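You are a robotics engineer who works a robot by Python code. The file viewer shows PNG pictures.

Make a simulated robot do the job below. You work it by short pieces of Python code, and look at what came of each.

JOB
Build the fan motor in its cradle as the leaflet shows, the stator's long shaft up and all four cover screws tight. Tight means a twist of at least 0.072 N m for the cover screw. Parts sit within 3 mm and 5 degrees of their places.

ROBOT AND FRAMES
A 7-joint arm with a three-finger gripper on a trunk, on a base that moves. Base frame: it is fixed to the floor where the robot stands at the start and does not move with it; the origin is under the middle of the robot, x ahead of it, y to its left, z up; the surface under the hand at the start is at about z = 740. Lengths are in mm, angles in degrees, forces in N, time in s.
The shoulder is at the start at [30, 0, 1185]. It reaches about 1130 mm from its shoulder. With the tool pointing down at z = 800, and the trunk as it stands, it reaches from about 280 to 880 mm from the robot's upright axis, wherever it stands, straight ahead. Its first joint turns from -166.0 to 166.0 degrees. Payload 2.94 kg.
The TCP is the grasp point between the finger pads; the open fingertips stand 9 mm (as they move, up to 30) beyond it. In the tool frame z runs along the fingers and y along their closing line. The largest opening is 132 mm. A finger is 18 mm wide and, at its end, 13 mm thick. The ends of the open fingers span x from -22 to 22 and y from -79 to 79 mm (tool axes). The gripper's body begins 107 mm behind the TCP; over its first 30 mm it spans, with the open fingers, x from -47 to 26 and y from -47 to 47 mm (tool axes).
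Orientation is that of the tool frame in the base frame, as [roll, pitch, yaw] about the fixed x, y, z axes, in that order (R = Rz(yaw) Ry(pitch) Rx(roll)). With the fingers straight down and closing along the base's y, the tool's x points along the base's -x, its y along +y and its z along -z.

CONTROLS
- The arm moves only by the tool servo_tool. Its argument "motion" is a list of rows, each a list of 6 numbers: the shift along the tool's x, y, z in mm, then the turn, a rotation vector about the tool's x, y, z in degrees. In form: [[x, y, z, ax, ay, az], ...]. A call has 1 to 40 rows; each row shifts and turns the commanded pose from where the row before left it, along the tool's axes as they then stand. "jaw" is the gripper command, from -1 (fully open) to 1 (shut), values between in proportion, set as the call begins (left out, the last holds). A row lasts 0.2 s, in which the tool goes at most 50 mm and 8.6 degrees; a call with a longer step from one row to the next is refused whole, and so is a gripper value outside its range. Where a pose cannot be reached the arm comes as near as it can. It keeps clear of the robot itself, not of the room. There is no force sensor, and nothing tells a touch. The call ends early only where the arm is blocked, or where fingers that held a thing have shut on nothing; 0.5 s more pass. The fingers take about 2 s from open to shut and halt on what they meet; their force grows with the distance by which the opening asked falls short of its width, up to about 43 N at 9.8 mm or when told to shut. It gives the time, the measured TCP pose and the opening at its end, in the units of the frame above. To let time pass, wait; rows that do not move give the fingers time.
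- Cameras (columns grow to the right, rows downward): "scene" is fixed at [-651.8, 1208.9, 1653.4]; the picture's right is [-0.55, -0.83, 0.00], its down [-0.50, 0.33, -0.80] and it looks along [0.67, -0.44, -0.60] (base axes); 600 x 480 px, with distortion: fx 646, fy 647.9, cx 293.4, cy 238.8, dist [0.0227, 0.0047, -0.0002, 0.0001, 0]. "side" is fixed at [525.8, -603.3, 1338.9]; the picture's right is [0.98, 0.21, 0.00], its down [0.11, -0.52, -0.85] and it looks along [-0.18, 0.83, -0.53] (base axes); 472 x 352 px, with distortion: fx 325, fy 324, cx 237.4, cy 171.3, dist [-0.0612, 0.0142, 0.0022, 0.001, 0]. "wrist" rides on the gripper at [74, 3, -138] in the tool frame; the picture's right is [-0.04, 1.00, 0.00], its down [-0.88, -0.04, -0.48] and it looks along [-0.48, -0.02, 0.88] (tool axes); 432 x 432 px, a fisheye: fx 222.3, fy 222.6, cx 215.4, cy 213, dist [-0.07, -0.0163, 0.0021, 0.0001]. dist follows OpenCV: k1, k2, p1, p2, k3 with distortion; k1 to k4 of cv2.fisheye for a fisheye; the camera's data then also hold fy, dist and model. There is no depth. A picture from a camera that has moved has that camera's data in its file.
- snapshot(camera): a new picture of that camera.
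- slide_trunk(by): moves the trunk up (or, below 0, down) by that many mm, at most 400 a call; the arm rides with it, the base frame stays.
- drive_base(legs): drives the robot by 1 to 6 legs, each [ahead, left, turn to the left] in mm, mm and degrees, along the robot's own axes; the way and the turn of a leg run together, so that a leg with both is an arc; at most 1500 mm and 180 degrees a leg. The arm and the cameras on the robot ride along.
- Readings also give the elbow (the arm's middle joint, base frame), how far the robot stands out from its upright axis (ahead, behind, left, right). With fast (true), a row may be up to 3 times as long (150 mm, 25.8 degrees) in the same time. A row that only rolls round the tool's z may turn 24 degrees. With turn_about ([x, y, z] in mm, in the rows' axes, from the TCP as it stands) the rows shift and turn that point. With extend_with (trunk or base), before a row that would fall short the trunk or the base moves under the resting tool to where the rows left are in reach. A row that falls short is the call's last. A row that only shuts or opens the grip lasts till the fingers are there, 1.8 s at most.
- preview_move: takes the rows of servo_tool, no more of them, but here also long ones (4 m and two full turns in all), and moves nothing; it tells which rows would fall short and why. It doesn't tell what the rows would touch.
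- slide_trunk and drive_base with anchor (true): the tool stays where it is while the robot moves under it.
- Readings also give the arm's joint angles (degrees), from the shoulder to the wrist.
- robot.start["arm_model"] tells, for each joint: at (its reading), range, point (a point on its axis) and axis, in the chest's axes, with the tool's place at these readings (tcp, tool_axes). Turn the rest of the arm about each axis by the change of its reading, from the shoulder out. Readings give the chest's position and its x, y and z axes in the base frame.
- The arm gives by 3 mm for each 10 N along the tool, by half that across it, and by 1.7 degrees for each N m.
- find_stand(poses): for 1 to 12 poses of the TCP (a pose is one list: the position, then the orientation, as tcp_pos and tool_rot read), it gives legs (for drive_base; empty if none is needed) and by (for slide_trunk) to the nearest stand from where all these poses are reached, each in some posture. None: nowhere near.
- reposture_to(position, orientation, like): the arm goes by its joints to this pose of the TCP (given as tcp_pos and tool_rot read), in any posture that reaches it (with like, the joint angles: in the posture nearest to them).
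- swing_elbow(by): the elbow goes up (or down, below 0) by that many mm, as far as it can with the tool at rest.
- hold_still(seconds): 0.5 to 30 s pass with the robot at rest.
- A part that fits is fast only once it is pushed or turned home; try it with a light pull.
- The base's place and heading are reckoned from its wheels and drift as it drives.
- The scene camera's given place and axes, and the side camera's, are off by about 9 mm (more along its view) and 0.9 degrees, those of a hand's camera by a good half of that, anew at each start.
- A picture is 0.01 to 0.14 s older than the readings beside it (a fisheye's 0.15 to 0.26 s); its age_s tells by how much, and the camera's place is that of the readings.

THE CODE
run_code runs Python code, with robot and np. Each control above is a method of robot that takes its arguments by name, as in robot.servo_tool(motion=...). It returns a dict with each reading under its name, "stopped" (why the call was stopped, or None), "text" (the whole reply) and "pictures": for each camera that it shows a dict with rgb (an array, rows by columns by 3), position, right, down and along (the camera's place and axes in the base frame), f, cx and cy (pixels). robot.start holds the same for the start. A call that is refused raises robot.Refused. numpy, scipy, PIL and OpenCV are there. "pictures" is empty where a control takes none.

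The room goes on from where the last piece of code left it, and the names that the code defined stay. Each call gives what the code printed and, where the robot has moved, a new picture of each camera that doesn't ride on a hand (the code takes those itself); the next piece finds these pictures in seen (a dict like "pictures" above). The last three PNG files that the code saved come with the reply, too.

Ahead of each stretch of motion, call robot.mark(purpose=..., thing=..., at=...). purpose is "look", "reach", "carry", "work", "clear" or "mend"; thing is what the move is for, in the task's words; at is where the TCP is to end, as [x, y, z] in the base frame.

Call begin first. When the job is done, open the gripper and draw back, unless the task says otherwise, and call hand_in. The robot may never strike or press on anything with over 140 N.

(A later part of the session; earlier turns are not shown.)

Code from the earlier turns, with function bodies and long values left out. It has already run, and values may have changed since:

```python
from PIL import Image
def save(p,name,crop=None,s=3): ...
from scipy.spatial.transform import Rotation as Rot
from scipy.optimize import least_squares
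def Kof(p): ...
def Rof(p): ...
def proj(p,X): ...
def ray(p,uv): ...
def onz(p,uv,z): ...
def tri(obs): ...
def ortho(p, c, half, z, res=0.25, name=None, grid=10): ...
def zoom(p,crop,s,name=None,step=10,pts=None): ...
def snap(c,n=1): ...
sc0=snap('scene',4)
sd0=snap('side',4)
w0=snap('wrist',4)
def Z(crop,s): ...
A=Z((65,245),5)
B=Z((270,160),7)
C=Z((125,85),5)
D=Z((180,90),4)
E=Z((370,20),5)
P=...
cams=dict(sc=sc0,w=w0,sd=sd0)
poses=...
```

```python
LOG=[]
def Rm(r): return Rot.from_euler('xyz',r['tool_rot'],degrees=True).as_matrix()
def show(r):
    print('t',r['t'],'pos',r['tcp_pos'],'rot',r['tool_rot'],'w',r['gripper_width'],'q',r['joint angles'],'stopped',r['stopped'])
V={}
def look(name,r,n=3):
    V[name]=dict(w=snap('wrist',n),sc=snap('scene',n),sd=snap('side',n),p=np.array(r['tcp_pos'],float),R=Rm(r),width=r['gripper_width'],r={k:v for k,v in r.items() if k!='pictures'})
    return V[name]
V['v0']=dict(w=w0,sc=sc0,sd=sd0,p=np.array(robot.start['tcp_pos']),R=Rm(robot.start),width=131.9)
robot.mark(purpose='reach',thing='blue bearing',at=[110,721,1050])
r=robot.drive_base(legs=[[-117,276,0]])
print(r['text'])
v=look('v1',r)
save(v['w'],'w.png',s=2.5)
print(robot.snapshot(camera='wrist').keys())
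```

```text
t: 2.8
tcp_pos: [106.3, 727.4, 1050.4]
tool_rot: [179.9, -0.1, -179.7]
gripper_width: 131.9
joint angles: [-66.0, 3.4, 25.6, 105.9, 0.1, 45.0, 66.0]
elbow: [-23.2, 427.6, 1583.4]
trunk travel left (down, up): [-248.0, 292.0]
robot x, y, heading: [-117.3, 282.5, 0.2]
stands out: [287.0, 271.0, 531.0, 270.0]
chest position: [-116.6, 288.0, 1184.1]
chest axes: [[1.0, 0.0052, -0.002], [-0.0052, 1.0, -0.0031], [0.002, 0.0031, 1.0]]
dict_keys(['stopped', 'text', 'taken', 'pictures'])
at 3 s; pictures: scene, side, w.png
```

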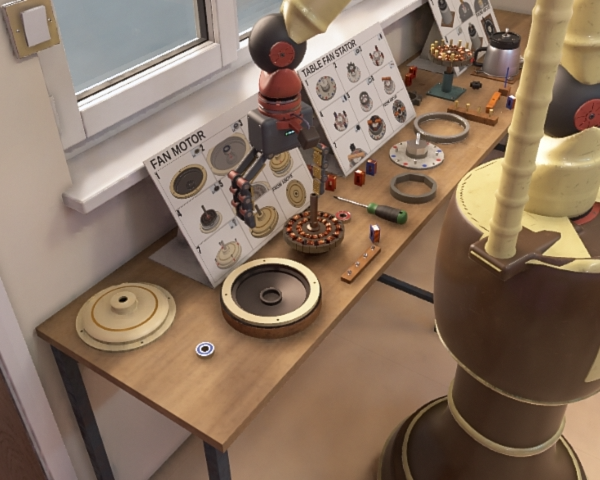

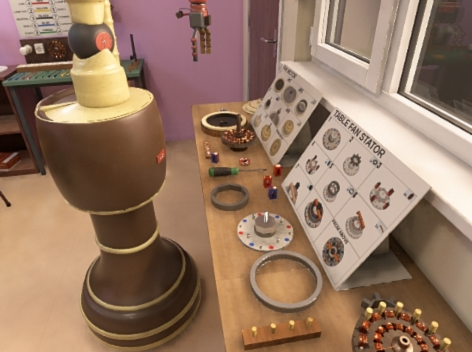

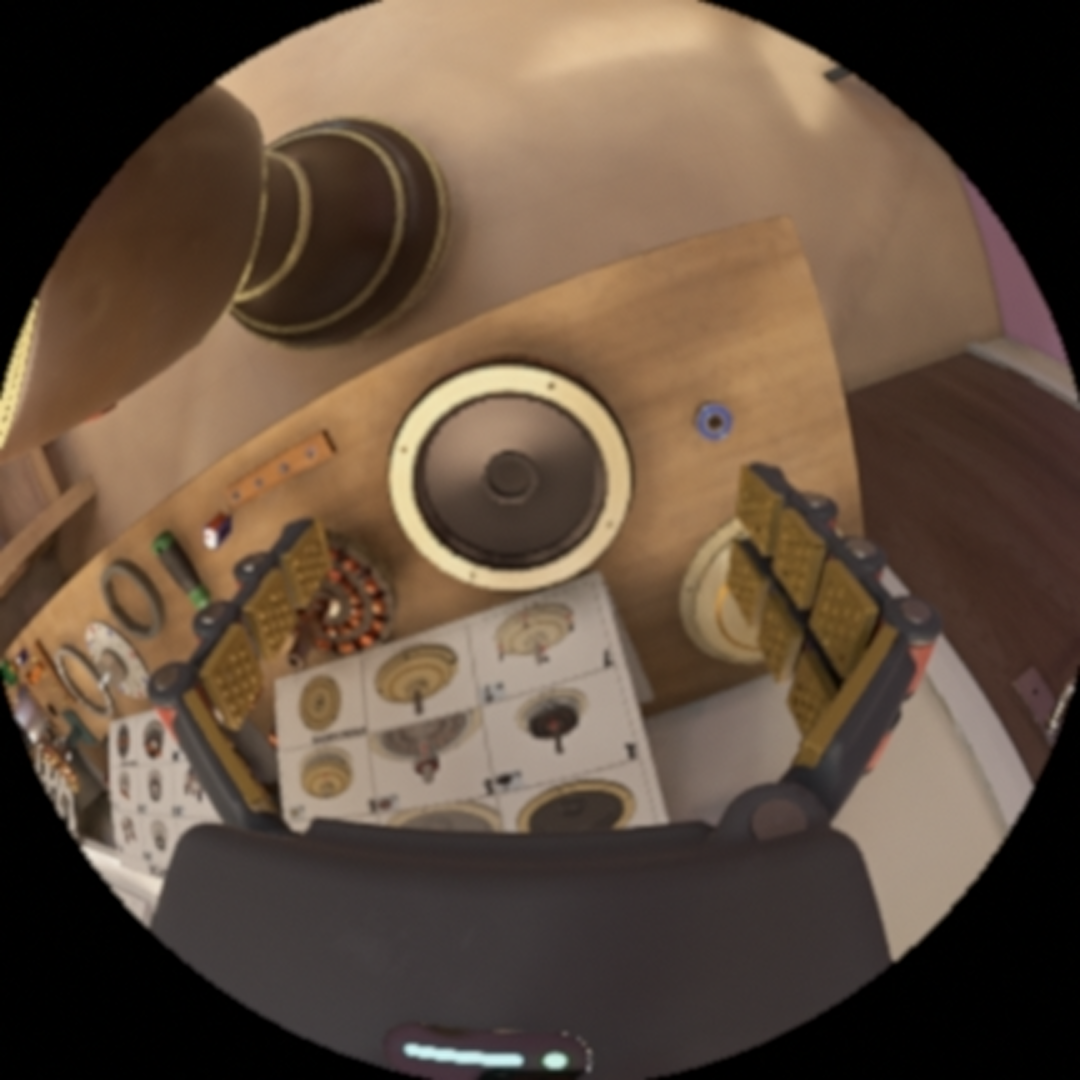

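```python
from scipy.spatial.transform import Slerp
def Rdown(psi): return Rot.from_euler('xyz',[180,0,psi],degrees=True).as_matrix()
S=dict(p=np.array(r['tcp_pos'],float),R=Rm(r),r=r)
def jaw_of(w): return float(np.clip(1-w/66.,-1,1))
def plan(wps,step=35.,ang=7.5,p0=None,R0=None,blend=0.):
    # wps: list of (pos,R[,step]); returns rows
    p=S['p'].copy() if p0 is None else p0; R=S['R'].copy() if R0 is None else R0
    poses=[(p,R)]
    for wp in wps:
        q=np.array(wp[0],float); Q=R if wp[1] is None else wp[1]; st=wp[2] if len(wp)>2 else step
        rv=Rot.from_matrix(R.T@Q).as_rotvec()
        n=max(1,int(np.ceil(max(np.linalg.norm(q-p)/st,np.degrees(np.linalg.norm(rv))/ang)-1e-6)))
        for i in range(1,n+1): poses.append((p+(q-p)*i/n,R@Rot.from_rotvec(rv*i/n).as_matrix()))
        p,R=q,Q
    if blend and len(poses)>3:
        Ps=np.array([a for a,b in poses])
        for _ in range(int(blend)): Ps[1:-1]=0.25*Ps[:-2]+0.5*Ps[1:-1]+0.25*Ps[2:]
        poses=[(a,b[1]) for a,b in zip(Ps,poses)]
    return rows_of(poses),p,R
def rows_of(poses):
    return [[float(x) for x in np.r_[A_[1].T@(B_[0]-A_[0]),np.degrees(Rot.from_matrix(A_[1].T@B_[1]).as_rotvec())]] for A_,B_ in zip(poses[:-1],poses[1:])]
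def upd(r):
    S['p']=np.array(r['tcp_pos'],float); S['R']=Rm(r); S['r']=r; LOG.append({k:v for k,v in r.items() if k!='pictures'}); show(r)
def go(wps,w=None,**kw):
    rows,p,R=plan(wps,**kw)
    args=dict(motion=rows)
    if w is not None: args['jaw']=jaw_of(w)
    r=robot.servo_tool(**args); upd(r); S['cp']=p; S['cR']=R
    print(' rows',len(rows),'err',S['p']-p,'rot err',np.degrees(Rot.from_matrix(S['R']@R.T).as_rotvec()))
    return r
print(tri([(V['v1']['w'],(714/2.5-.3,421/2.5-.3)),(sc0,P['blue']['sc'])]),tri([(V['v1']['w'],(714/2.5-.3,421/2.5-.3)),(w0,P['blue']['w'])]))
robot.mark(purpose='reach',thing='blue bearing',at=[152,868,775])
r=go([([150,868,870],Rdown(160))],w=56)
print(r['text'], r['pictures'].keys())
v=look('v2',r)
save(v['w'],'w.png',s=2.5)
zoom(v['sc'],(130,170,290,370),5,'a.png')
```

```text
(array([163.83, 872.71, 746.63]), [array([-0.8, -1. ]), array([-1.2, -0.7])]) (array([169.81, 878.23, 736.9 ]), [array([0.1, 0.4]), array([-0.1, -0.3])])
t 5.4 pos [148.1, 867.2, 870.1] rot [180.0, -0.1, 159.8] w 56.0 q [-67.7, 33.4, 27.5, 81.4, 0.1, 37.3, 88.0] stopped None
 rows 7 err [-1.9 -0.8  0.1] rot err [ 0.03  0.09 -0.2 ]
t: 5.4
tcp_pos: [148.1, 867.2, 870.1]
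tool_rot: [180.0, -0.1, 159.8]
gripper_width: 56.0
joint angles: [-67.7, 33.4, 27.5, 81.4, 0.1, 37.3, 88.0]
elbow: [39.0, 600.0, 1443.2]
joints allow a turn about the tool's z of: [80.0, -260.0]
trunk travel left (down, up): [-248.0, 292.0]
robot x, y, heading: [-117.1, 282.3, 0.2]
stands out: [328.0, 272.0, 648.0, 270.0]
chest position: [-115.8, 289.3, 1183.6]
chest axes: [[1.0, 0.0051, -0.0024], [-0.0051, 1.0, -0.0056], [0.0024, 0.0056, 1.0]] dict_keys([])
at 5 s; pictures: scene, side, w.png, a.png
```

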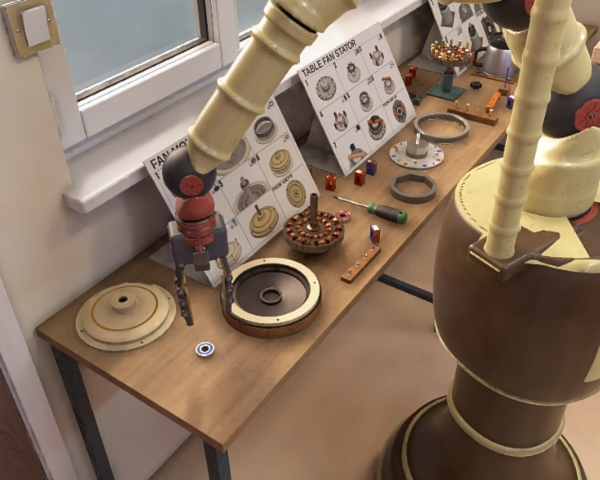

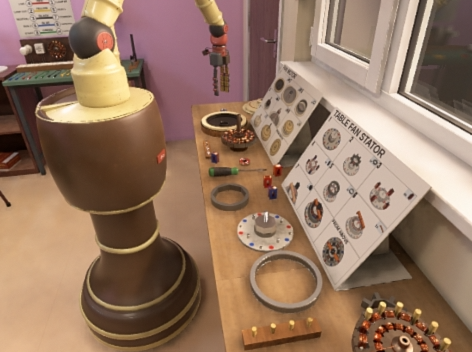

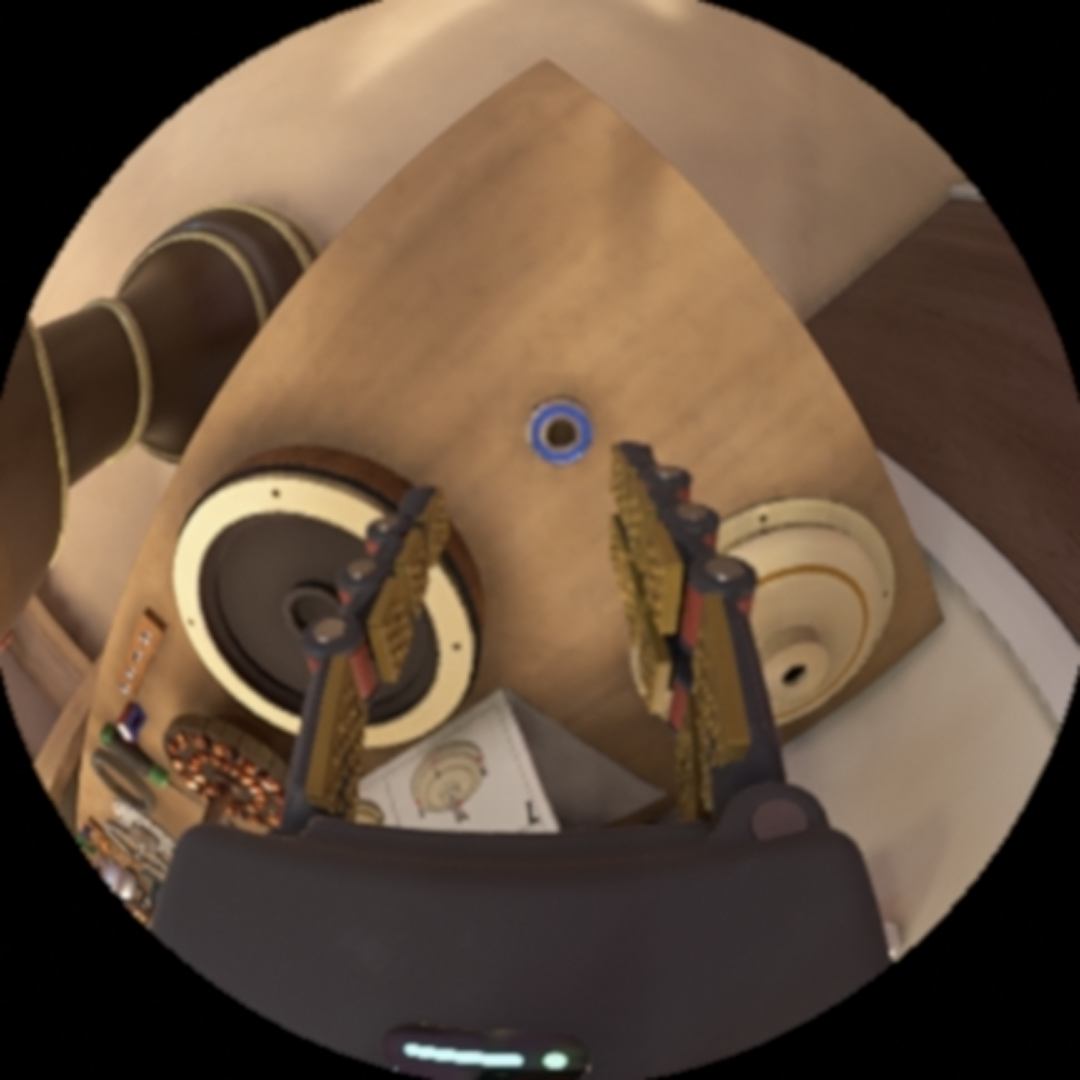

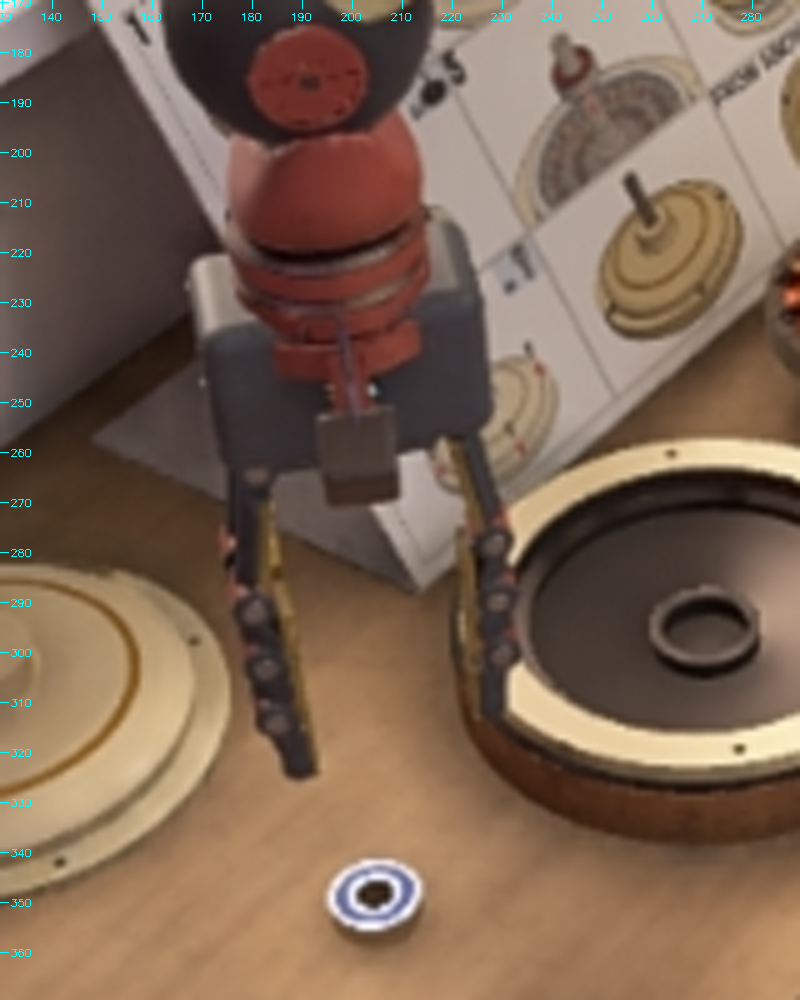

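```python
zoom(V['v2']['w'],(40,150,220,320),7,'a.png')
zoom(V['v2']['w'],(195,150,385,320),7,'b.png')
zoom(V['v1']['w'],(60,130,340,290),5,'c.png')
for k in V:
    v=V[k]; print(k,v['R'].T@(v['w']['position']-v['p']), (Rof(v['w'])@v['R']).round(4).tolist())
```

```text
v0 [  73.7     2.26 -137.9 ] [[-0.0429, 0.9991, -0.0016], [-0.8789, -0.0385, -0.4755], [-0.4752, -0.019, 0.8797]]
v1 [  74.82    4.03 -137.56] [[-0.0444, 0.999, 0.0038], [-0.8785, -0.0373, -0.4762], [-0.4756, -0.0245, 0.8793]]
v2 [  74.7     3.72 -136.77] [[-0.0425, 0.9991, 0.0014], [-0.8783, -0.0367, -0.4767], [-0.4763, -0.0215, 0.879]]
at 5 s; pictures: a.png, b.png, c.png
```

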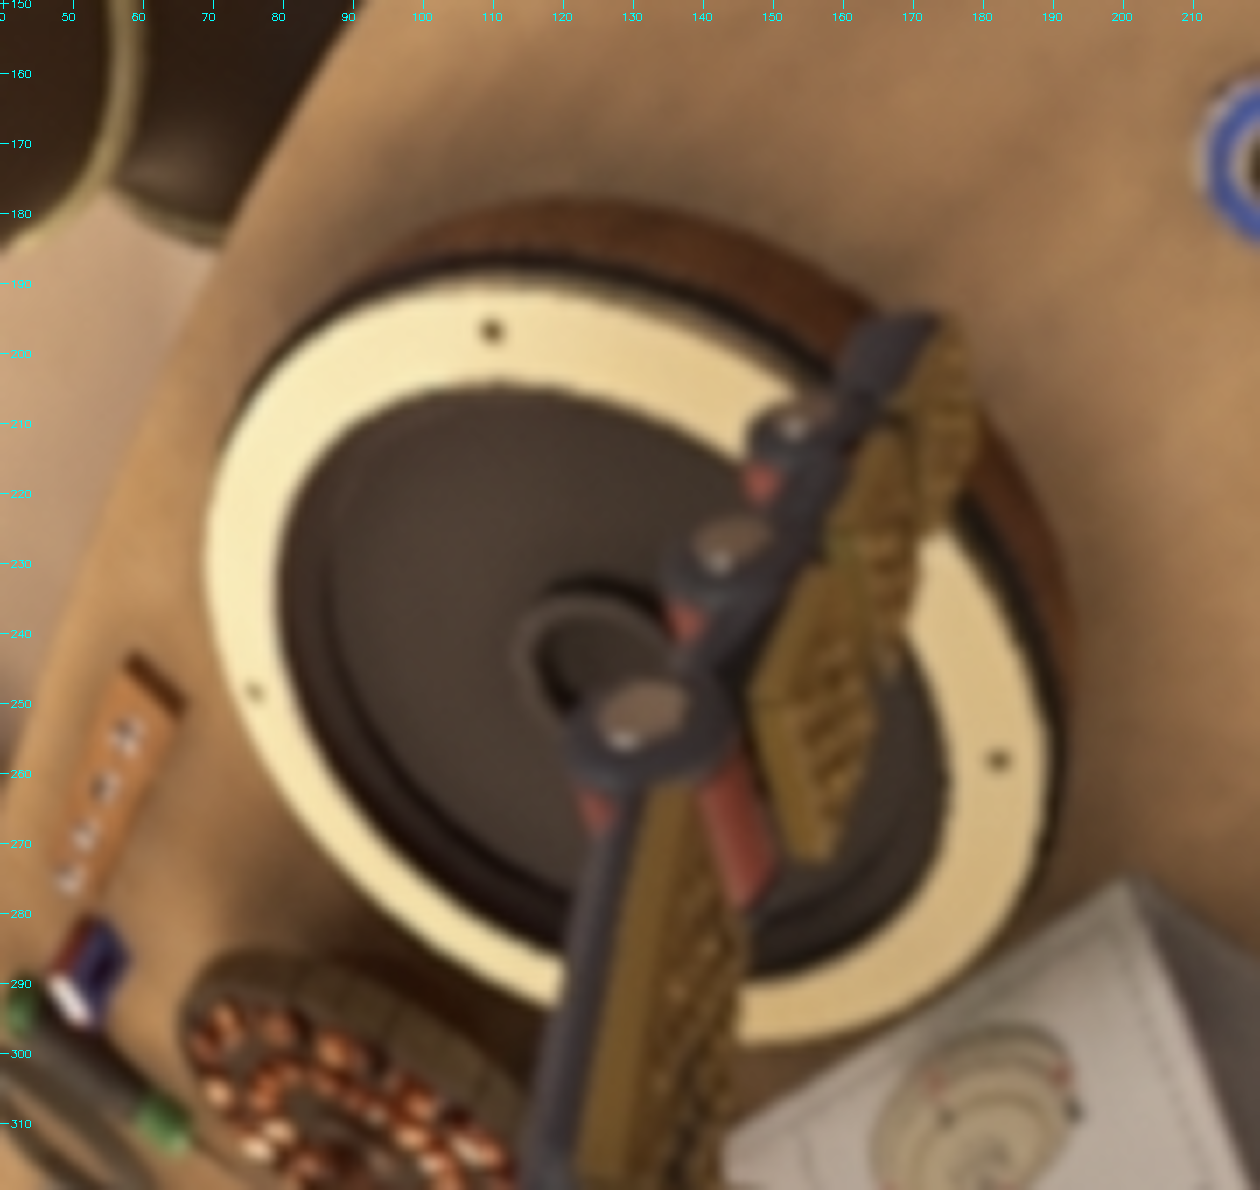

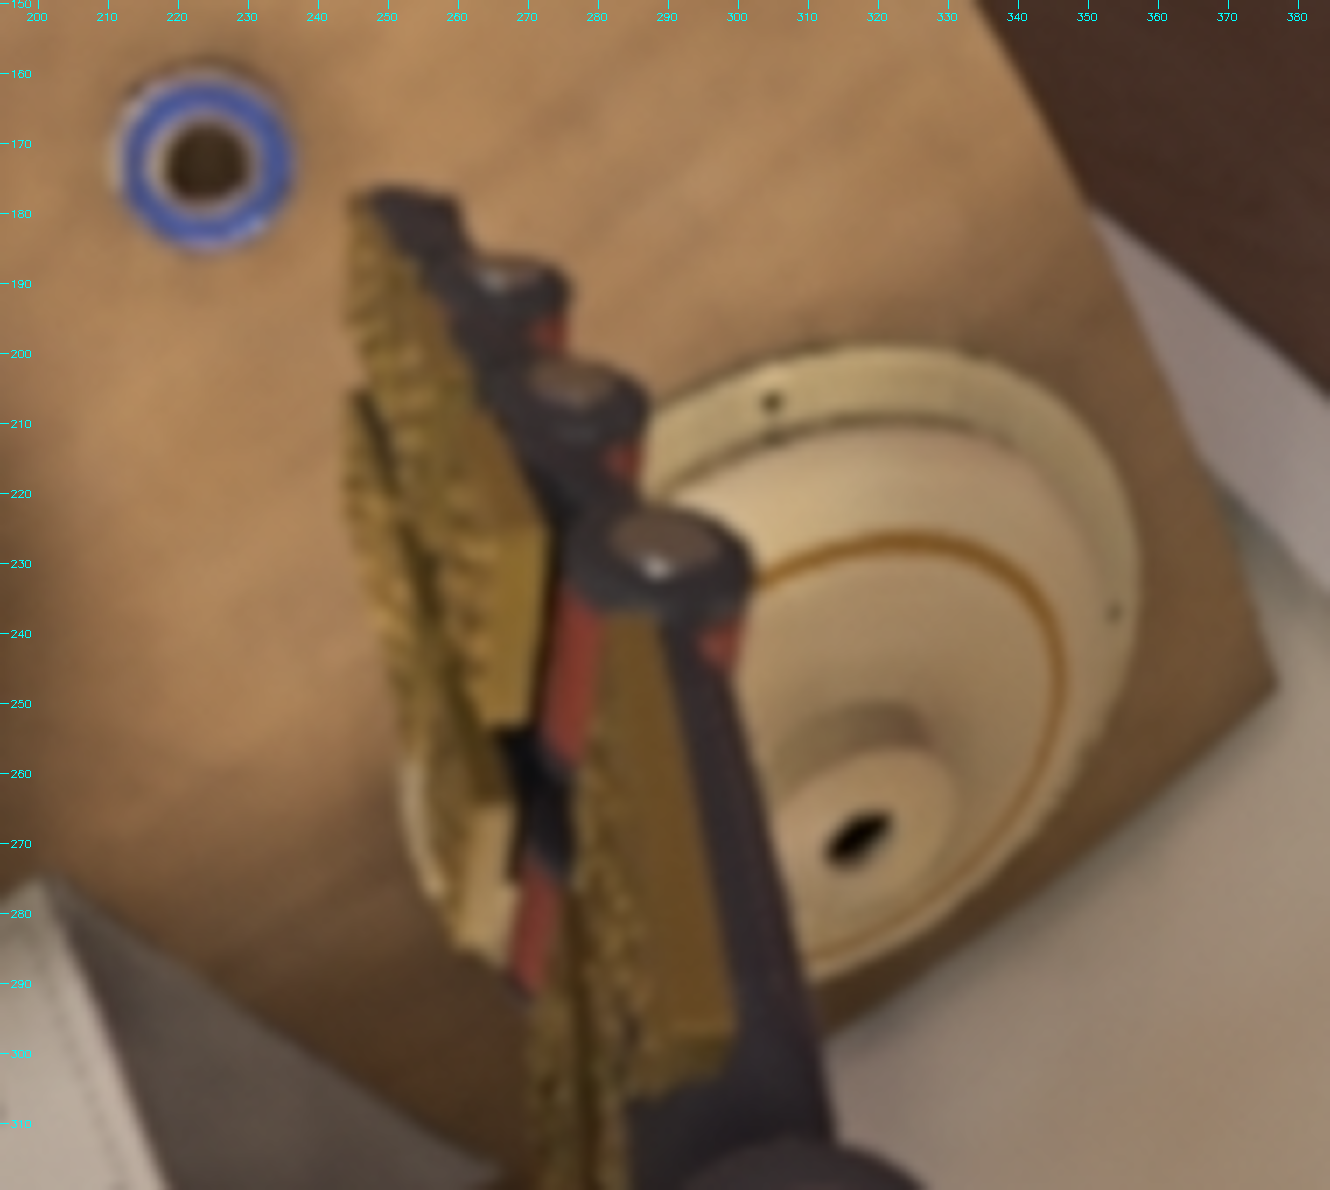

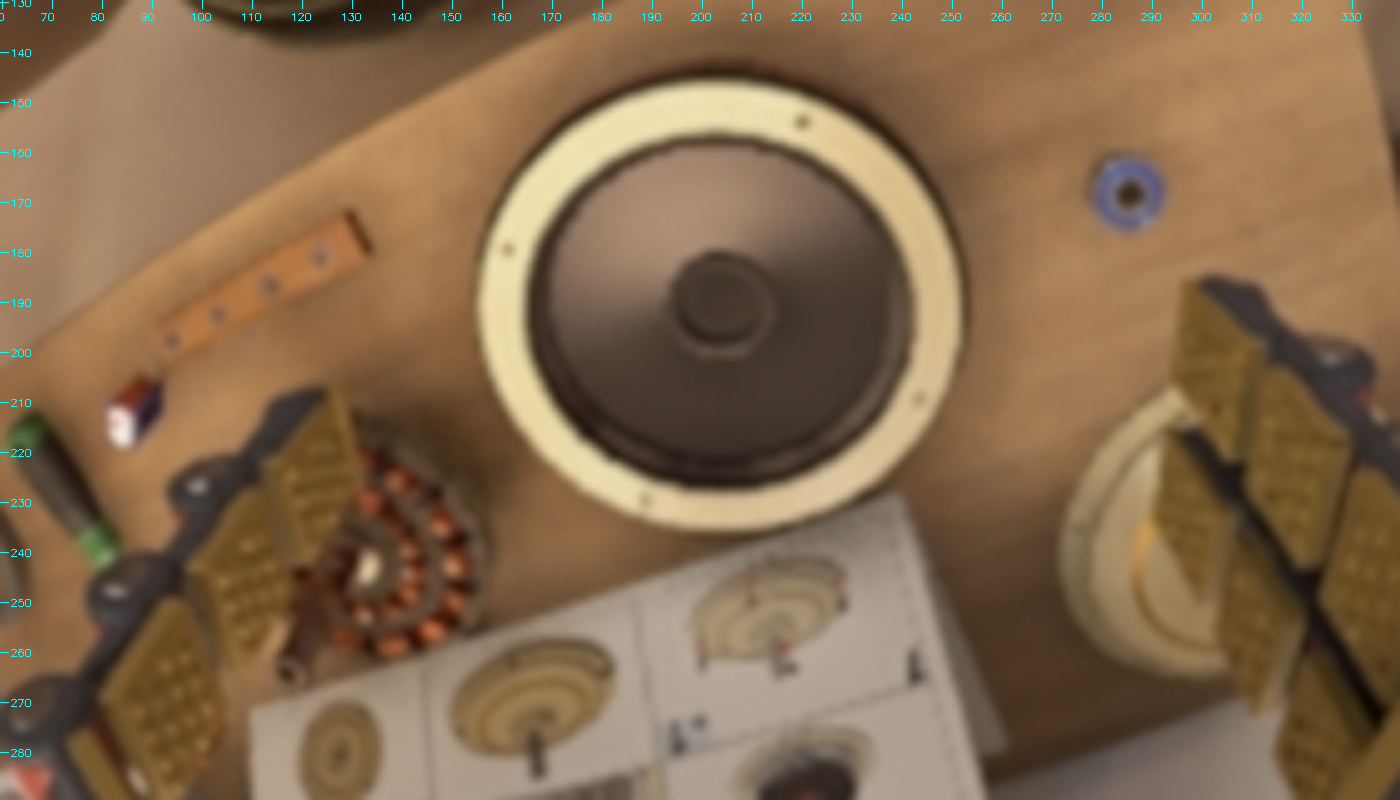

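```python
import copy
def blob(p,uv,rad=3,dark=True):
    g=p['rgb'].astype(float).mean(2); u0,v0=uv
    us,vs=np.meshgrid(np.arange(int(round(u0))-rad,int(round(u0))+rad+1),np.arange(int(round(v0))-rad,int(round(v0))+rad+1))
    m=(us-u0)**2+(vs-v0)**2<=(rad+.3)**2; us=us[m];vs=vs[m]; I=g[vs,us]
    f=lambda x: x[0]+x[5]*(us-u0)+x[6]*(vs-v0)-x[1]*np.exp(-((us-x[2])**2+(vs-x[3])**2)/(2*x[4]**2))-I
    s=least_squares(lambda x: np.r_[f(x),2*x[5],2*x[6]],[I.max(),I.max()-I.min(),u0,v0,1.1,0,0])
    o=s.x[2:4]
    return o if np.linalg.norm(o-uv)<1.5 else np.array(uv,float)
def nomHE():
    ts=[v['R'].T@(v['w']['position']-v['p']) for v in V.values()]
    Rs=Rot.from_matrix([Rof(v['w'])@v['R'] for v in V.values()]).mean().as_matrix()
    return np.mean(ts+[np.array([74,3,-138.])]*3,0),Rs
def fused(v):
    t,Rc=NOM
    R2=Rof(v['w']).T@Rc; R=Rot.from_matrix([v['R'],R2]).mean().as_matrix()
    p2=v['w']['position']-R2@t
    return (v['p']+p2)/2,R
NOM=nomHE()
OBS=[]  # (view,cam,point,uv,sigma)
def ob(vn,c,pt,uv,s=0.4,ref=False):
    uv=np.array(uv,float)
    if ref: uv=blob(V[vn][c],uv)
    OBS[:]=[o for o in OBS if o[:3]!=(vn,c,pt)]
    OBS.append((vn,c,pt,uv,s))
for k,o in P.items():
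    for c,uv in o.items():
        if k=='seat' : continue
        ob('v0',c,k,uv,0.2 if k.startswith('h_') else (0.9 if k.startswith('lf') or k in('tip','covtop') else 0.5),ref=k.startswith('h_'))
A=Z((40,150),7);B=Z((195,150),7);C=Z((60,130),5);F=Z((0,0),2.5);A0=Z((65,245),5);G=Z((0,60),3)
for k,uv in dict(h_c=A(491,330),h_b=A(255,692),h_d=A(998,761),c_a=B(771,402),c_b=B(1115,612)).items(): ob('v2','w',k,uv,0.2,True)
for k,uv in dict(blue=B(205,163),covtop=B(858,839),s1=A(126,738),s2=A(104,788),s3=A(85,836),s4=A(68,880)).items(): ob('v2','w',k,uv,0.5)
for k,uv in dict(lf2=A(1133,872),tc1=F(546,58),tc2=B(1282,686)).items(): ob('v2','w',k,uv,0.8)
for k,uv in dict(h_c=C(802,121),h_b=C(508,249),h_d=C(920,398),h_a=C(645,500)).items(): ob('v1','w',k,uv,0.2,True)
for k,uv in dict(blue=C(1129,194),s1=C(321,257),s2=C(269,286),s3=C(218,314),s4=C(172,341),shaft=C(289,672),c_a=C(1081,527)).items(): ob('v1','w',k,uv,0.5)
for k,uv in dict(lf2=C(899,491),lf1=C(250,711),tc1=F(788,214)).items(): ob('v1','w',k,uv,0.8)
ob('v0','sc','c_a',A0(384,487),0.2,True);ob('v0','sc','c_b',A0(84,430),0.2,True)
ob('v0','sc','tc1',G(669,1157),0.7);ob('v0','sc','tc2',G(106,806),0.7);ob('v0','w','tc1',(782/2,148/2),0.9)
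# finger joint caps at opening 56 (tool-fixed)
H=Z((130,170),5)
for k,(a,b) in {'T56_f1':(B(664,537),H(256,608)),'T56_f2':(B(572,381),H(266,668)),'T56_f3':(B(505,270),H(276,724)),'T56_t1':(A(641,708),H(495,543)),'T56_t2':(A(730,538),H(498,601)),'T56_t3':(A(800,413),H(502,654)),'T56_ftip':(B(352,197),H(317,774)),'T56_ftipo':(B(455,195),H(287,779))}.items():
    ob('v2','w',k,a,0.7); ob('v2','sc',k,b,0.4)
STAND={'v0':0}
CUR=[1]
def stand(vn): return STAND.setdefault(vn,CUR[0])
for vn in V: stand(vn)
def rv(x): return Rot.from_rotvec(np.radians(x)).as_matrix()
def mk(p,pos,R):
    q=dict(p); q['position']=pos; q['right'],q['down'],q['along']=R; return q
X=dict(he=np.zeros(6),sc=np.zeros(6),sd=np.zeros(6))
def toolpose(vn,X_=None):
    X_=X_ or X; v=V[vn]
    if 'fp' not in v: v['fp'],v['fR']=fused(v)
    p,R=v['fp'],v['fR']; d=X_.get('d_'+vn)
    if d is not None: p=p+d[:3]; R=rv(d[3:])@R
    s=X_.get('st%d'%stand(vn))
    if s is not None:
        Q=rv([0,0,s[2]]); c=np.array([-100,300,0.]); p=Q@(p-c)+c+[s[0],s[1],0]; R=Q@R
    return p,R
def cam(vn,c='w',X_=None):
    X_=X_ or X; v=V[vn]
    if c=='w':
        p,R=toolpose(vn,X_); h=X_['he']
        return mk(v['w'],p+R@(HE0[0]+h[:3]),rv(h[3:])@HE0[1]@R.T)
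    h=X_[c]; return mk(v[c],v[c]['position']+h[:3],rv(h[3:])@Rof(v[c]))
HE0=NOM
def extra(X_):
    out=[]
    hs=np.array([X_['p_h_'+k] for k in 'abcd']); c=hs.mean(0); d=hs-c
    out+=list(d[:,2]/0.1); Q=rv([0,0,-90])
    for i in range(3): out+=list((Q@d[i]-d[i+1])[:2]/0.05)
    out+=[(X_['p_tc1'][2]-X_['p_tc2'][2])/0.5,(X_['p_c_a'][2]-X_['p_c_b'][2])/0.2]
    out+=[(X_['p_s1'][2]-X_['p_s%d'%i][2])/0.2 for i in(2,3,4)]
    for i in '123':
        f,t=X_['p_T56_f'+i],X_['p_T56_t'+i]; out+=[(f[1]+t[1])/0.4,(f[2]-t[2])/0.3,(f[0]-22.5)/1,(t[0]-9.5)/1,(f[0]-t[0]-13)/0.5]
    out+=[(X_['p_T56_ftip'][1]-28)/0.7,(X_['p_T56_ftip'][0]-21.5)/1]
    return out
def BA(verbose=True):
    from collections import Counter
    cnt=Counter(o[2] for o in OBS); obs=[o for o in OBS if cnt[o[2]]>1]
    for vn,c,pt,uv,s in obs:
        if c=='w' or pt[0]=='T':
            X.setdefault('d_'+vn,np.zeros(6))
            if stand(vn)!=1: X.setdefault('st%d'%stand(vn),np.zeros(3))
    for pt in cnt:
        if cnt[pt]>1 and 'p_'+pt not in X:
            oo=[o for o in obs if o[2]==pt]
            if pt[0]=='T':
                L=[]
                for o in oo:
                    p,R=toolpose(o[0]); cc=cam(o[0],o[1]); L.append((mk(cc,R.T@(cc['position']-p),Rof(cc)@R),o[3]))
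                X['p_'+pt]=tri(L)[0]
            else: X['p_'+pt]=tri([(cam(o[0],o[1]),o[3]) for o in oo])[0]
    keys=list(X); idx=np.cumsum([0]+[len(X[k]) for k in keys])
    un=lambda x:{k:x[idx[i]:idx[i+1]] for i,k in enumerate(keys)}
    groups={}
    for o in obs: groups.setdefault(o[:2],[]).append(o)
    cache={}
    def gres(g,X_):
        vn,c=g; oo=groups[g]
        dep=np.concatenate([X_[k] for k in (['he' if c=='w' else c,'d_'+vn,'st%d'%stand(vn)]+['p_'+o[2] for o in oo]) if k in X_]).tobytes()
        if (g,dep) in cache: return cache[(g,dep)]
        cc=cam(vn,c,X_); p,R=toolpose(vn,X_)
        pts=np.array([p+R@X_['p_'+o[2]] if o[2][0]=='T' else X_['p_'+o[2]] for o in oo])
        e=(proj(cc,pts)-np.array([o[3] for o in oo]))/np.array([o[4] for o in oo])[:,None]
        cache[(g,dep)]=e; return e
    def f(x):
        X_=un(x); out=[gres(g,X_).ravel() for g in groups]
        out+=[X_['he']/[3,3,3,.35,.35,.35],X_['sc']/[8,8,8,.6,.6,.6],X_['sd']/[8,8,8,.6,.6,.6]]
        for k in keys:
            if k[:2]=='d_': out.append(X_[k]/[.4,.4,.4,.08,.08,.08])
            if k[:2]=='st': out.append(X_[k]/[5,5,.4])
        return np.concatenate(out+[extra(X_)])
    s=least_squares(f,np.concatenate([X[k] for k in keys]),loss='soft_l1',f_scale=2,max_nfev=15)
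    X.update({k:a.copy() for k,a in un(s.x).items()}); sd=un(np.sqrt(np.diag(np.linalg.pinv(s.jac.T@s.jac))))
    print('cost',s.cost,'n',len(s.fun),len(s.x))
    for k in keys:
        if verbose is True or any(k.startswith(a) for a in verbose): print(k,X[k],'+-',sd[k])
    for g in groups:
        for o,e in zip(groups[g],gres(g,X)):
            if np.abs(e).max()>2.5: print('  outlier',o[:3],e*o[4])
BA()
```

```text
cost 2033.74127638053 n 267 141
he [-0.39  0.45 -0.56 -0.06  0.16  0.38] +- [1.39 1.64 2.82 0.18 0.16 0.2 ]
sc [-0.    0.21 -0.17  0.1  -0.03 -0.85] +- [4.98 4.08 4.89 0.18 0.2  0.2 ]
sd [ 0.03  0.17  0.06 -0.33 -0.74  0.32] +- [6.32 7.18 6.84 0.31 0.3  0.48]
d_v0 [-0.23  0.12  0.06  0.16  0.15 -0.13] +- [0.42 0.41 0.39 0.12 0.12 0.11]
st0 [-0.3   0.16  0.23] +- [1.78 2.33 0.17]
d_v2 [ 1.26  0.22  0.   -0.09 -0.12  0.2 ] +- [0.85 0.41 0.39 0.09 0.1  0.12]
d_v1 [-0.31 -0.38  0.17 -0.42  0.17 -0.06] +- [0.43 0.45 0.4  0.2  0.12 0.08]
p_h_a [295.47 656.58 772.57] +- [1.94 2.03 3.35]
p_h_b [174.03 609.58 772.71] +- [1.8  2.1  3.35]
p_h_c [127.26 730.58 772.54] +- [1.69 1.89 3.35]
p_h_d [248.32 777.59 772.45] +- [1.81 1.83 3.35]
p_blue [157.58 869.96 751.53] +- [2.83 2.19 4.36]
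p_red [347.02 392.48 760.01] +- [3.41 3.12 4.05]
p_covtop [350.59 957.52 776.46] +- [3.62 2.02 4.3 ]
p_shaft [302.62 513.86 884.99] +- [3.21 3.03 3.91]
p_s1 [177.4  514.91 755.19] +- [2.01 2.42 3.49]
p_s2 [189.38 483.69 754.99] +- [2.09 2.51 3.49]
p_s3 [201.47 451.68 755.16] +- [2.17 2.6  3.49]
p_s4 [213.31 420.13 756.02] +- [2.25 2.7  3.54]
p_tip [431.44 357.76 753.99] +- [3.83 3.6  4.54]
p_hh [260.49 298.37 786.01] +- [ 3.9   5.03 10.92]
p_lf1 [452.95 386.05 757.27] +- [3.71 3.5  4.49]
p_lf2 [315.37 773.64 739.77] +- [2.77 2.17 4.26]
p_pin [469.51  43.75 821.77] +- [3.81 4.43 4.16]
p_g1 [ 587.76 -224.47  800.83] +- [4.72 5.08 5.5 ]
p_g2 [ 555.23 -237.87  801.18] +- [4.64 5.13 5.83]
p_g4 [ 490.29 -266.3   802.05] +- [4.68 5.35 6.85]
p_lf3 [486.86 276.52 753.73] +- [4.56 4.91 4.67]
p_lf4 [ 644.45 -114.92  762.31] +- [4.88 5.03 5.31]
p_c_a [359.45 940.81 639.86] +- [111.87  30.14 111.98]
p_c_b [ 353.21 1049.46  735.94] +- [3.23 2.14 4.17]
p_tc1 [-32.45 946.41 736.5 ] +- [2.51 2.39 4.72]
p_tc2 [ 419.45 1122.05  731.49] +- [4.68 2.66 4.77]
p_T56_f1 [ 17.98  37.48 -51.36] +- [1.5  1.72 3.29]
p_T56_f2 [ 16.76  37.32 -23.6 ] +- [1.55 1.68 3.39]
p_T56_f3 [16.16 36.88  3.24] +- [1.56 1.68 3.44]
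p_T56_t1 [  5.83 -44.86 -52.1 ] +- [1.54 1.82 3.27]
p_T56_t2 [  6.05 -44.34 -26.87] +- [1.54 1.78 3.39]
p_T56_t3 [  5.53 -44.24  -1.62] +- [1.57 1.75 3.46]
p_T56_ftip [13.64 24.79 32.87] +- [1.69 1.64 3.58]
p_T56_ftipo [14.09 36.1  31.93] +- [1.71 1.69 3.56]
  outlier ('v0', 'sc', 'h_b') [-0.5   0.52]
  outlier ('v0', 'sc', 'blue') [ 2.75 -1.07]
  outlier ('v0', 'sc', 'red') [ 2.38 -0.41]
  outlier ('v0', 'sc', 'shaft') [1.82 1.  ]
  outlier ('v0', 'sc', 'hh') [-1.15 -2.75]
  outlier ('v0', 'sc', 'pin') [ 1.79 -0.51]
  outlier ('v0', 'sc', 'g1') [ 0.99 -1.61]
  outlier ('v0', 'sc', 'g2') [ 0.88 -2.09]
  outlier ('v0', 'sc', 'g4') [ 0.77 -2.92]
  outlier ('v0', 'sc', 'c_a') [-2.69 -1.09]
  outlier ('v0', 'sc', 'c_b') [0.42 0.78]
  outlier ('v0', 'sc', 'tc1') [-1.3  -3.26]
  outlier ('v0', 'w', 'h_a') [-0.1   0.64]
  outlier ('v0', 'w', 'blue') [ 1.43 -2.32]
  outlier ('v0', 'w', 'red') [-1.15 -2.28]
  outlier ('v0', 'w', 'shaft') [ 1.89 -3.19]
  outlier ('v0', 'sd', 'blue') [1.2  1.67]
  outlier ('v2', 'w', 'h_c') [0.84 0.74]
  outlier ('v2', 'w', 'h_b') [ 0.91 -0.06]
  outlier ('v2', 'w', 'h_d') [0.84 0.33]
  outlier ('v2', 'w', 'c_a') [-17.2   24.19]
  outlier ('v2', 'w', 'c_b') [-0.58 -0.52]
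  outlier ('v2', 'w', 'blue') [-3.28 -2.13]
  outlier ('v1', 'w', 'blue') [ 0.5  -2.52]
  outlier ('v1', 'w', 'shaft') [-2.69 -1.45]
  outlier ('v1', 'w', 'c_a') [ 15.88 -13.85]
at 5 s; pictures: none, as the robot has not moved
```

```python
OBS[:]=[o for o in OBS if o[:3]!=('v1','w','c_a')]
ob('v1','w','c_d',C(1081,527),0.5); ob('v0','sc','c_d',A0(520,266),0.3,True)
class Sol: pass
def GN(f,x,it=12,fs=2.):
    x=np.array(x,float)
    for i in range(it):
        r0=f(x); J=np.empty((len(r0),len(x)))
        for j in range(len(x)):
            y=x.copy(); y[j]+=1e-3; J[:,j]=(f(y)-r0)/1e-3
        wgt=(1+(r0/fs)**2)**-0.25 if i>0 else np.ones(len(r0))
        dx=np.linalg.lstsq(J*wgt[:,None],-r0*wgt,rcond=None)[0]; x=x+dx
        if i>0 and np.abs(dx).max()<0.02: break
    s=Sol(); s.x=x; s.fun=f(x); s.cost=(s.fun**2).sum(); s.jac=J*wgt[:,None]; return s
def BA(verbose=True):
    from collections import Counter
    cnt=Counter(o[2] for o in OBS); obs=[o for o in OBS if cnt[o[2]]>1]
    for vn,c,pt,uv,s in obs:
        if c=='w' or pt[0]=='T':
            X.setdefault('d_'+vn,np.zeros(6))
            if stand(vn)!=1: X.setdefault('st%d'%stand(vn),np.zeros(3))
    for pt in cnt:
        if cnt[pt]>1 and 'p_'+pt not in X:
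            oo=[o for o in obs if o[2]==pt]
            if pt[0]=='T':
                L=[]
                for o in oo:
                    p,R=toolpose(o[0]); cc=cam(o[0],o[1]); L.append((mk(cc,R.T@(cc['position']-p),Rof(cc)@R),o[3]))
                X['p_'+pt]=tri(L)[0]
            else: X['p_'+pt]=tri([(cam(o[0],o[1]),o[3]) for o in oo])[0]
    keys=list(X); idx=np.cumsum([0]+[len(X[k]) for k in keys])
    un=lambda x:{k:x[idx[i]:idx[i+1]] for i,k in enumerate(keys)}
    groups={}
    for o in obs: groups.setdefault(o[:2],[]).append(o)
    cache={}
    def gres(g,X_):
        vn,c=g; oo=groups[g]
        dep=np.concatenate([X_[k] for k in (['he' if c=='w' else c,'d_'+vn,'st%d'%stand(vn)]+['p_'+o[2] for o in oo]) if k in X_]).tobytes()
        if (g,dep) in cache: return cache[(g,dep)]
        cc=cam(vn,c,X_); p,R=toolpose(vn,X_)
        pts=np.array([p+R@X_['p_'+o[2]] if o[2][0]=='T' else X_['p_'+o[2]] for o in oo])
        e=(proj(cc,pts)-np.array([o[3] for o in oo]))/np.array([o[4] for o in oo])[:,None]
        cache[(g,dep)]=e; return e
    def f(x):
        X_=un(x); out=[gres(g,X_).ravel() for g in groups]
        out+=[X_['he']/[3,3,3,.35,.35,.35],X_['sc']/[8,8,8,.6,.6,.6],X_['sd']/[8,8,8,.6,.6,.6]]
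        for k in keys:
            if k[:2]=='d_': out.append(X_[k]/[.4,.4,.4,.08,.08,.08])
            if k[:2]=='st': out.append(X_[k]/[5,5,.4])
        return np.concatenate(out+[extra(X_)])
    s=GN(f,np.concatenate([X[k] for k in keys]))
    X.update({k:a.copy() for k,a in un(s.x).items()}); sd=un(np.sqrt(np.diag(np.linalg.pinv(s.jac.T@s.jac))))
    print('cost',s.cost,'n',len(s.fun),len(s.x))
    for k in keys:
        if verbose is True or any(k.startswith(a) for a in verbose): print(k,X[k],'+-',sd[k])
    for g in groups:
        for o,e in zip(groups[g],gres(g,X)):
            if np.abs(e).max()>2.5: print('  outlier',o[:3],e*o[4])
del X['p_c_a']
BA()
```

```text
cost 61.02378048362661 n 269 144
he [ 4.61  4.06 -0.95 -0.58 -0.15  0.47] +- [0.67 0.37 2.79 0.14 0.12 0.15]
sc [ 9.05 -4.06 -8.87  0.45  0.07 -1.04] +- [3.68 3.01 4.25 0.14 0.16 0.13]
sd [ 3.48  1.15  1.08  0.02 -0.7  -0.56] +- [5.62 6.5  6.14 0.25 0.25 0.42]
d_v0 [-0.    0.04 -0.03 -0.01 -0.01 -0.01] +- [0.4  0.4  0.38 0.07 0.08 0.08]
st0 [-0.62  6.54  0.07] +- [1.37 1.54 0.13]
d_v2 [ 0.11 -0.01 -0.13  0.03  0.01  0.02] +- [0.37 0.38 0.38 0.07 0.07 0.07]
d_v1 [-0.13 -0.02  0.18 -0.01  0.    0.  ] +- [0.37 0.38 0.38 0.07 0.07 0.07]
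p_h_a [285.22 666.35 774.03] +- [1.05 0.86 3.07]
p_h_b [165.8  619.72 774.05] +- [1.05 0.84 3.07]
p_h_c [119.19 739.14 774.04] +- [0.88 0.62 3.07]
p_h_d [238.59 785.76 774.04] +- [0.88 0.63 3.07]
p_blue [156.27 879.54 747.17] +- [1.03 0.73 3.43]
p_red [349.95 403.47 747.71] +- [1.97 1.73 3.54]
p_covtop [335.14 963.3  782.62] +- [2.76 1.2  3.92]
p_shaft [304.45 522.88 876.77] +- [1.48 1.3  3.19]
p_s1 [170.12 524.68 753.14] +- [1.37 1.22 3.2 ]
p_s2 [182.12 493.62 753.14] +- [1.44 1.3  3.21]
p_s3 [194.49 461.59 753.14] +- [1.51 1.39 3.21]
p_s4 [206.85 429.68 753.15] +- [1.59 1.47 3.21]
p_tip [436.01 367.58 740.63] +- [2.8  2.47 4.12]
p_hh [257.96 303.5  767.53] +- [2.27 2.25 4.1 ]
p_lf1 [457.1  392.74 744.94] +- [2.75 2.38 4.04]
p_lf2 [303.91 782.61 741.72] +- [2.1  1.28 3.91]
p_pin [471.44  54.57 805.64] +- [3.02 3.16 3.7 ]
p_g1 [ 589.15 -216.32  777.61] +- [4.01 4.03 4.33]
p_g2 [ 555.74 -228.61  777.48] +- [3.95 4.03 4.33]
p_g4 [ 488.55 -255.09  777.22] +- [3.9  4.08 4.33]
p_lf3 [493.57 284.05 740.52] +- [3.32 3.44 4.18]
p_lf4 [ 648.6  -108.23  741.98] +- [4.2  4.21 4.71]
p_c_b [ 340.28 1053.75  743.33] +- [1.63 1.19 3.37]
p_tc1 [-39.93 951.83 735.77] +- [1.41 1.15 3.45]
p_tc2 [ 408.26 1125.28  735.84] +- [2.79 1.86 3.47]
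p_T56_f1 [ 22.79  41.51 -49.24] +- [0.61 0.46 3.  ]
p_T56_f2 [ 22.52  41.15 -22.85] +- [0.6  0.44 3.06]
p_T56_f3 [22.53 40.72  2.79] +- [0.6  0.43 3.11]
p_T56_t1 [  9.77 -41.53 -49.19] +- [0.63 0.49 2.99]
p_T56_t2 [  9.52 -41.18 -22.86] +- [0.61 0.46 3.05]
p_T56_t3 [  9.38 -40.78   2.72] +- [0.61 0.45 3.11]
p_T56_ftip [20.74 28.7  31.94] +- [0.78 0.43 3.3 ]
p_T56_ftipo [20.67 40.5  31.7 ] +- [1.13 0.57 3.38]
p_c_a [244.29 969.5  743.33] +- [1.19 0.82 3.37]
p_c_d [327.08 873.8  744.5 ] +- [2.22 1.07 3.79]
  outlier ('v0', 'w', 'tc1') [-2.64  0.27]
at 5 s; pictures: none, as the robot has not moved
```

```python
extra0=extra
def extra(X_): return extra0(X_)+[(X_['p_T56_ftip'][2]-29.3)/0.6]
BA(['he','p_h','p_blue','p_tc','p_T56_ft','p_red','p_shaft','p_s1','p_c'])
zoom(V['v2']['sc'],(215,250,330,345),10,'a.png')
hc=np.mean([X['p_h_'+k] for k in 'abcd'],0); print(hc)
i1=ortho(cam('v1'),hc,110,hc[2],0.33,grid=20); i2=ortho(cam('v0'),hc,110,hc[2],0.33,grid=20)
Image.fromarray(np.hstack([i1,i2])).save('b.png')
bl=X['p_blue']
Image.fromarray(np.hstack([ortho(cam('v2'),bl,30,bl[2],0.1),ortho(cam('v2','sc'),bl,30,bl[2],0.1)])).save('c.png')
print(tri([(cam('v0','sc'),P['seat']['sc']),(cam('v0'),P['seat']['w']),(cam('v1'),C(720,307))]))
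```

```text
cost 61.56794887734432 n 270 144
he [ 4.52  4.04 -2.84 -0.56 -0.15  0.48] +- [0.66 0.37 1.5  0.13 0.12 0.15]
p_h_a [285.28 666.43 776.14] +- [1.04 0.85 1.55]
p_h_b [165.93 619.82 776.16] +- [1.03 0.83 1.55]
p_h_c [119.33 739.18 776.15] +- [0.86 0.62 1.55]
p_h_d [238.67 785.77 776.15] +- [0.88 0.63 1.55]
p_blue [156.36 879.48 749.37] +- [1.03 0.72 2.04]
p_red [350.07 403.66 749.75] +- [1.96 1.71 2.45]
p_covtop [335.09 963.19 784.79] +- [2.76 1.19 2.83]
p_shaft [304.53 523.04 878.79] +- [1.48 1.28 1.95]
p_s1 [170.26 524.83 755.26] +- [1.36 1.2  1.79]
p_hh [258.1  303.75 769.59] +- [2.26 2.22 3.18]
p_c_b [ 340.18 1053.55  745.56] +- [1.62 1.16 1.87]
p_tc1 [-39.67 951.7  737.95] +- [1.37 1.14 2.12]
p_tc2 [ 408.16 1125.02  738.01] +- [2.78 1.83 2.16]
p_T56_ftip [20.87 28.65 29.38] +- [0.76 0.43 0.59]
p_T56_ftipo [20.61 40.46 29.57] +- [1.12 0.56 2.07]
p_c_a [244.28 969.37 745.56] +- [1.19 0.8  1.87]
p_c_d [327.04 873.75 746.72] +- [2.21 1.07 2.57]
  outlier ('v0', 'w', 'tc1') [-2.63  0.28]
[202.31 702.8  776.15]
(array([202.46, 702.48, 756.79]), [array([0.3, 0.4]), array([0.4, 0.6]), array([-0.3, -0.1])])
at 5 s; pictures: a.png, b.png, c.png
```

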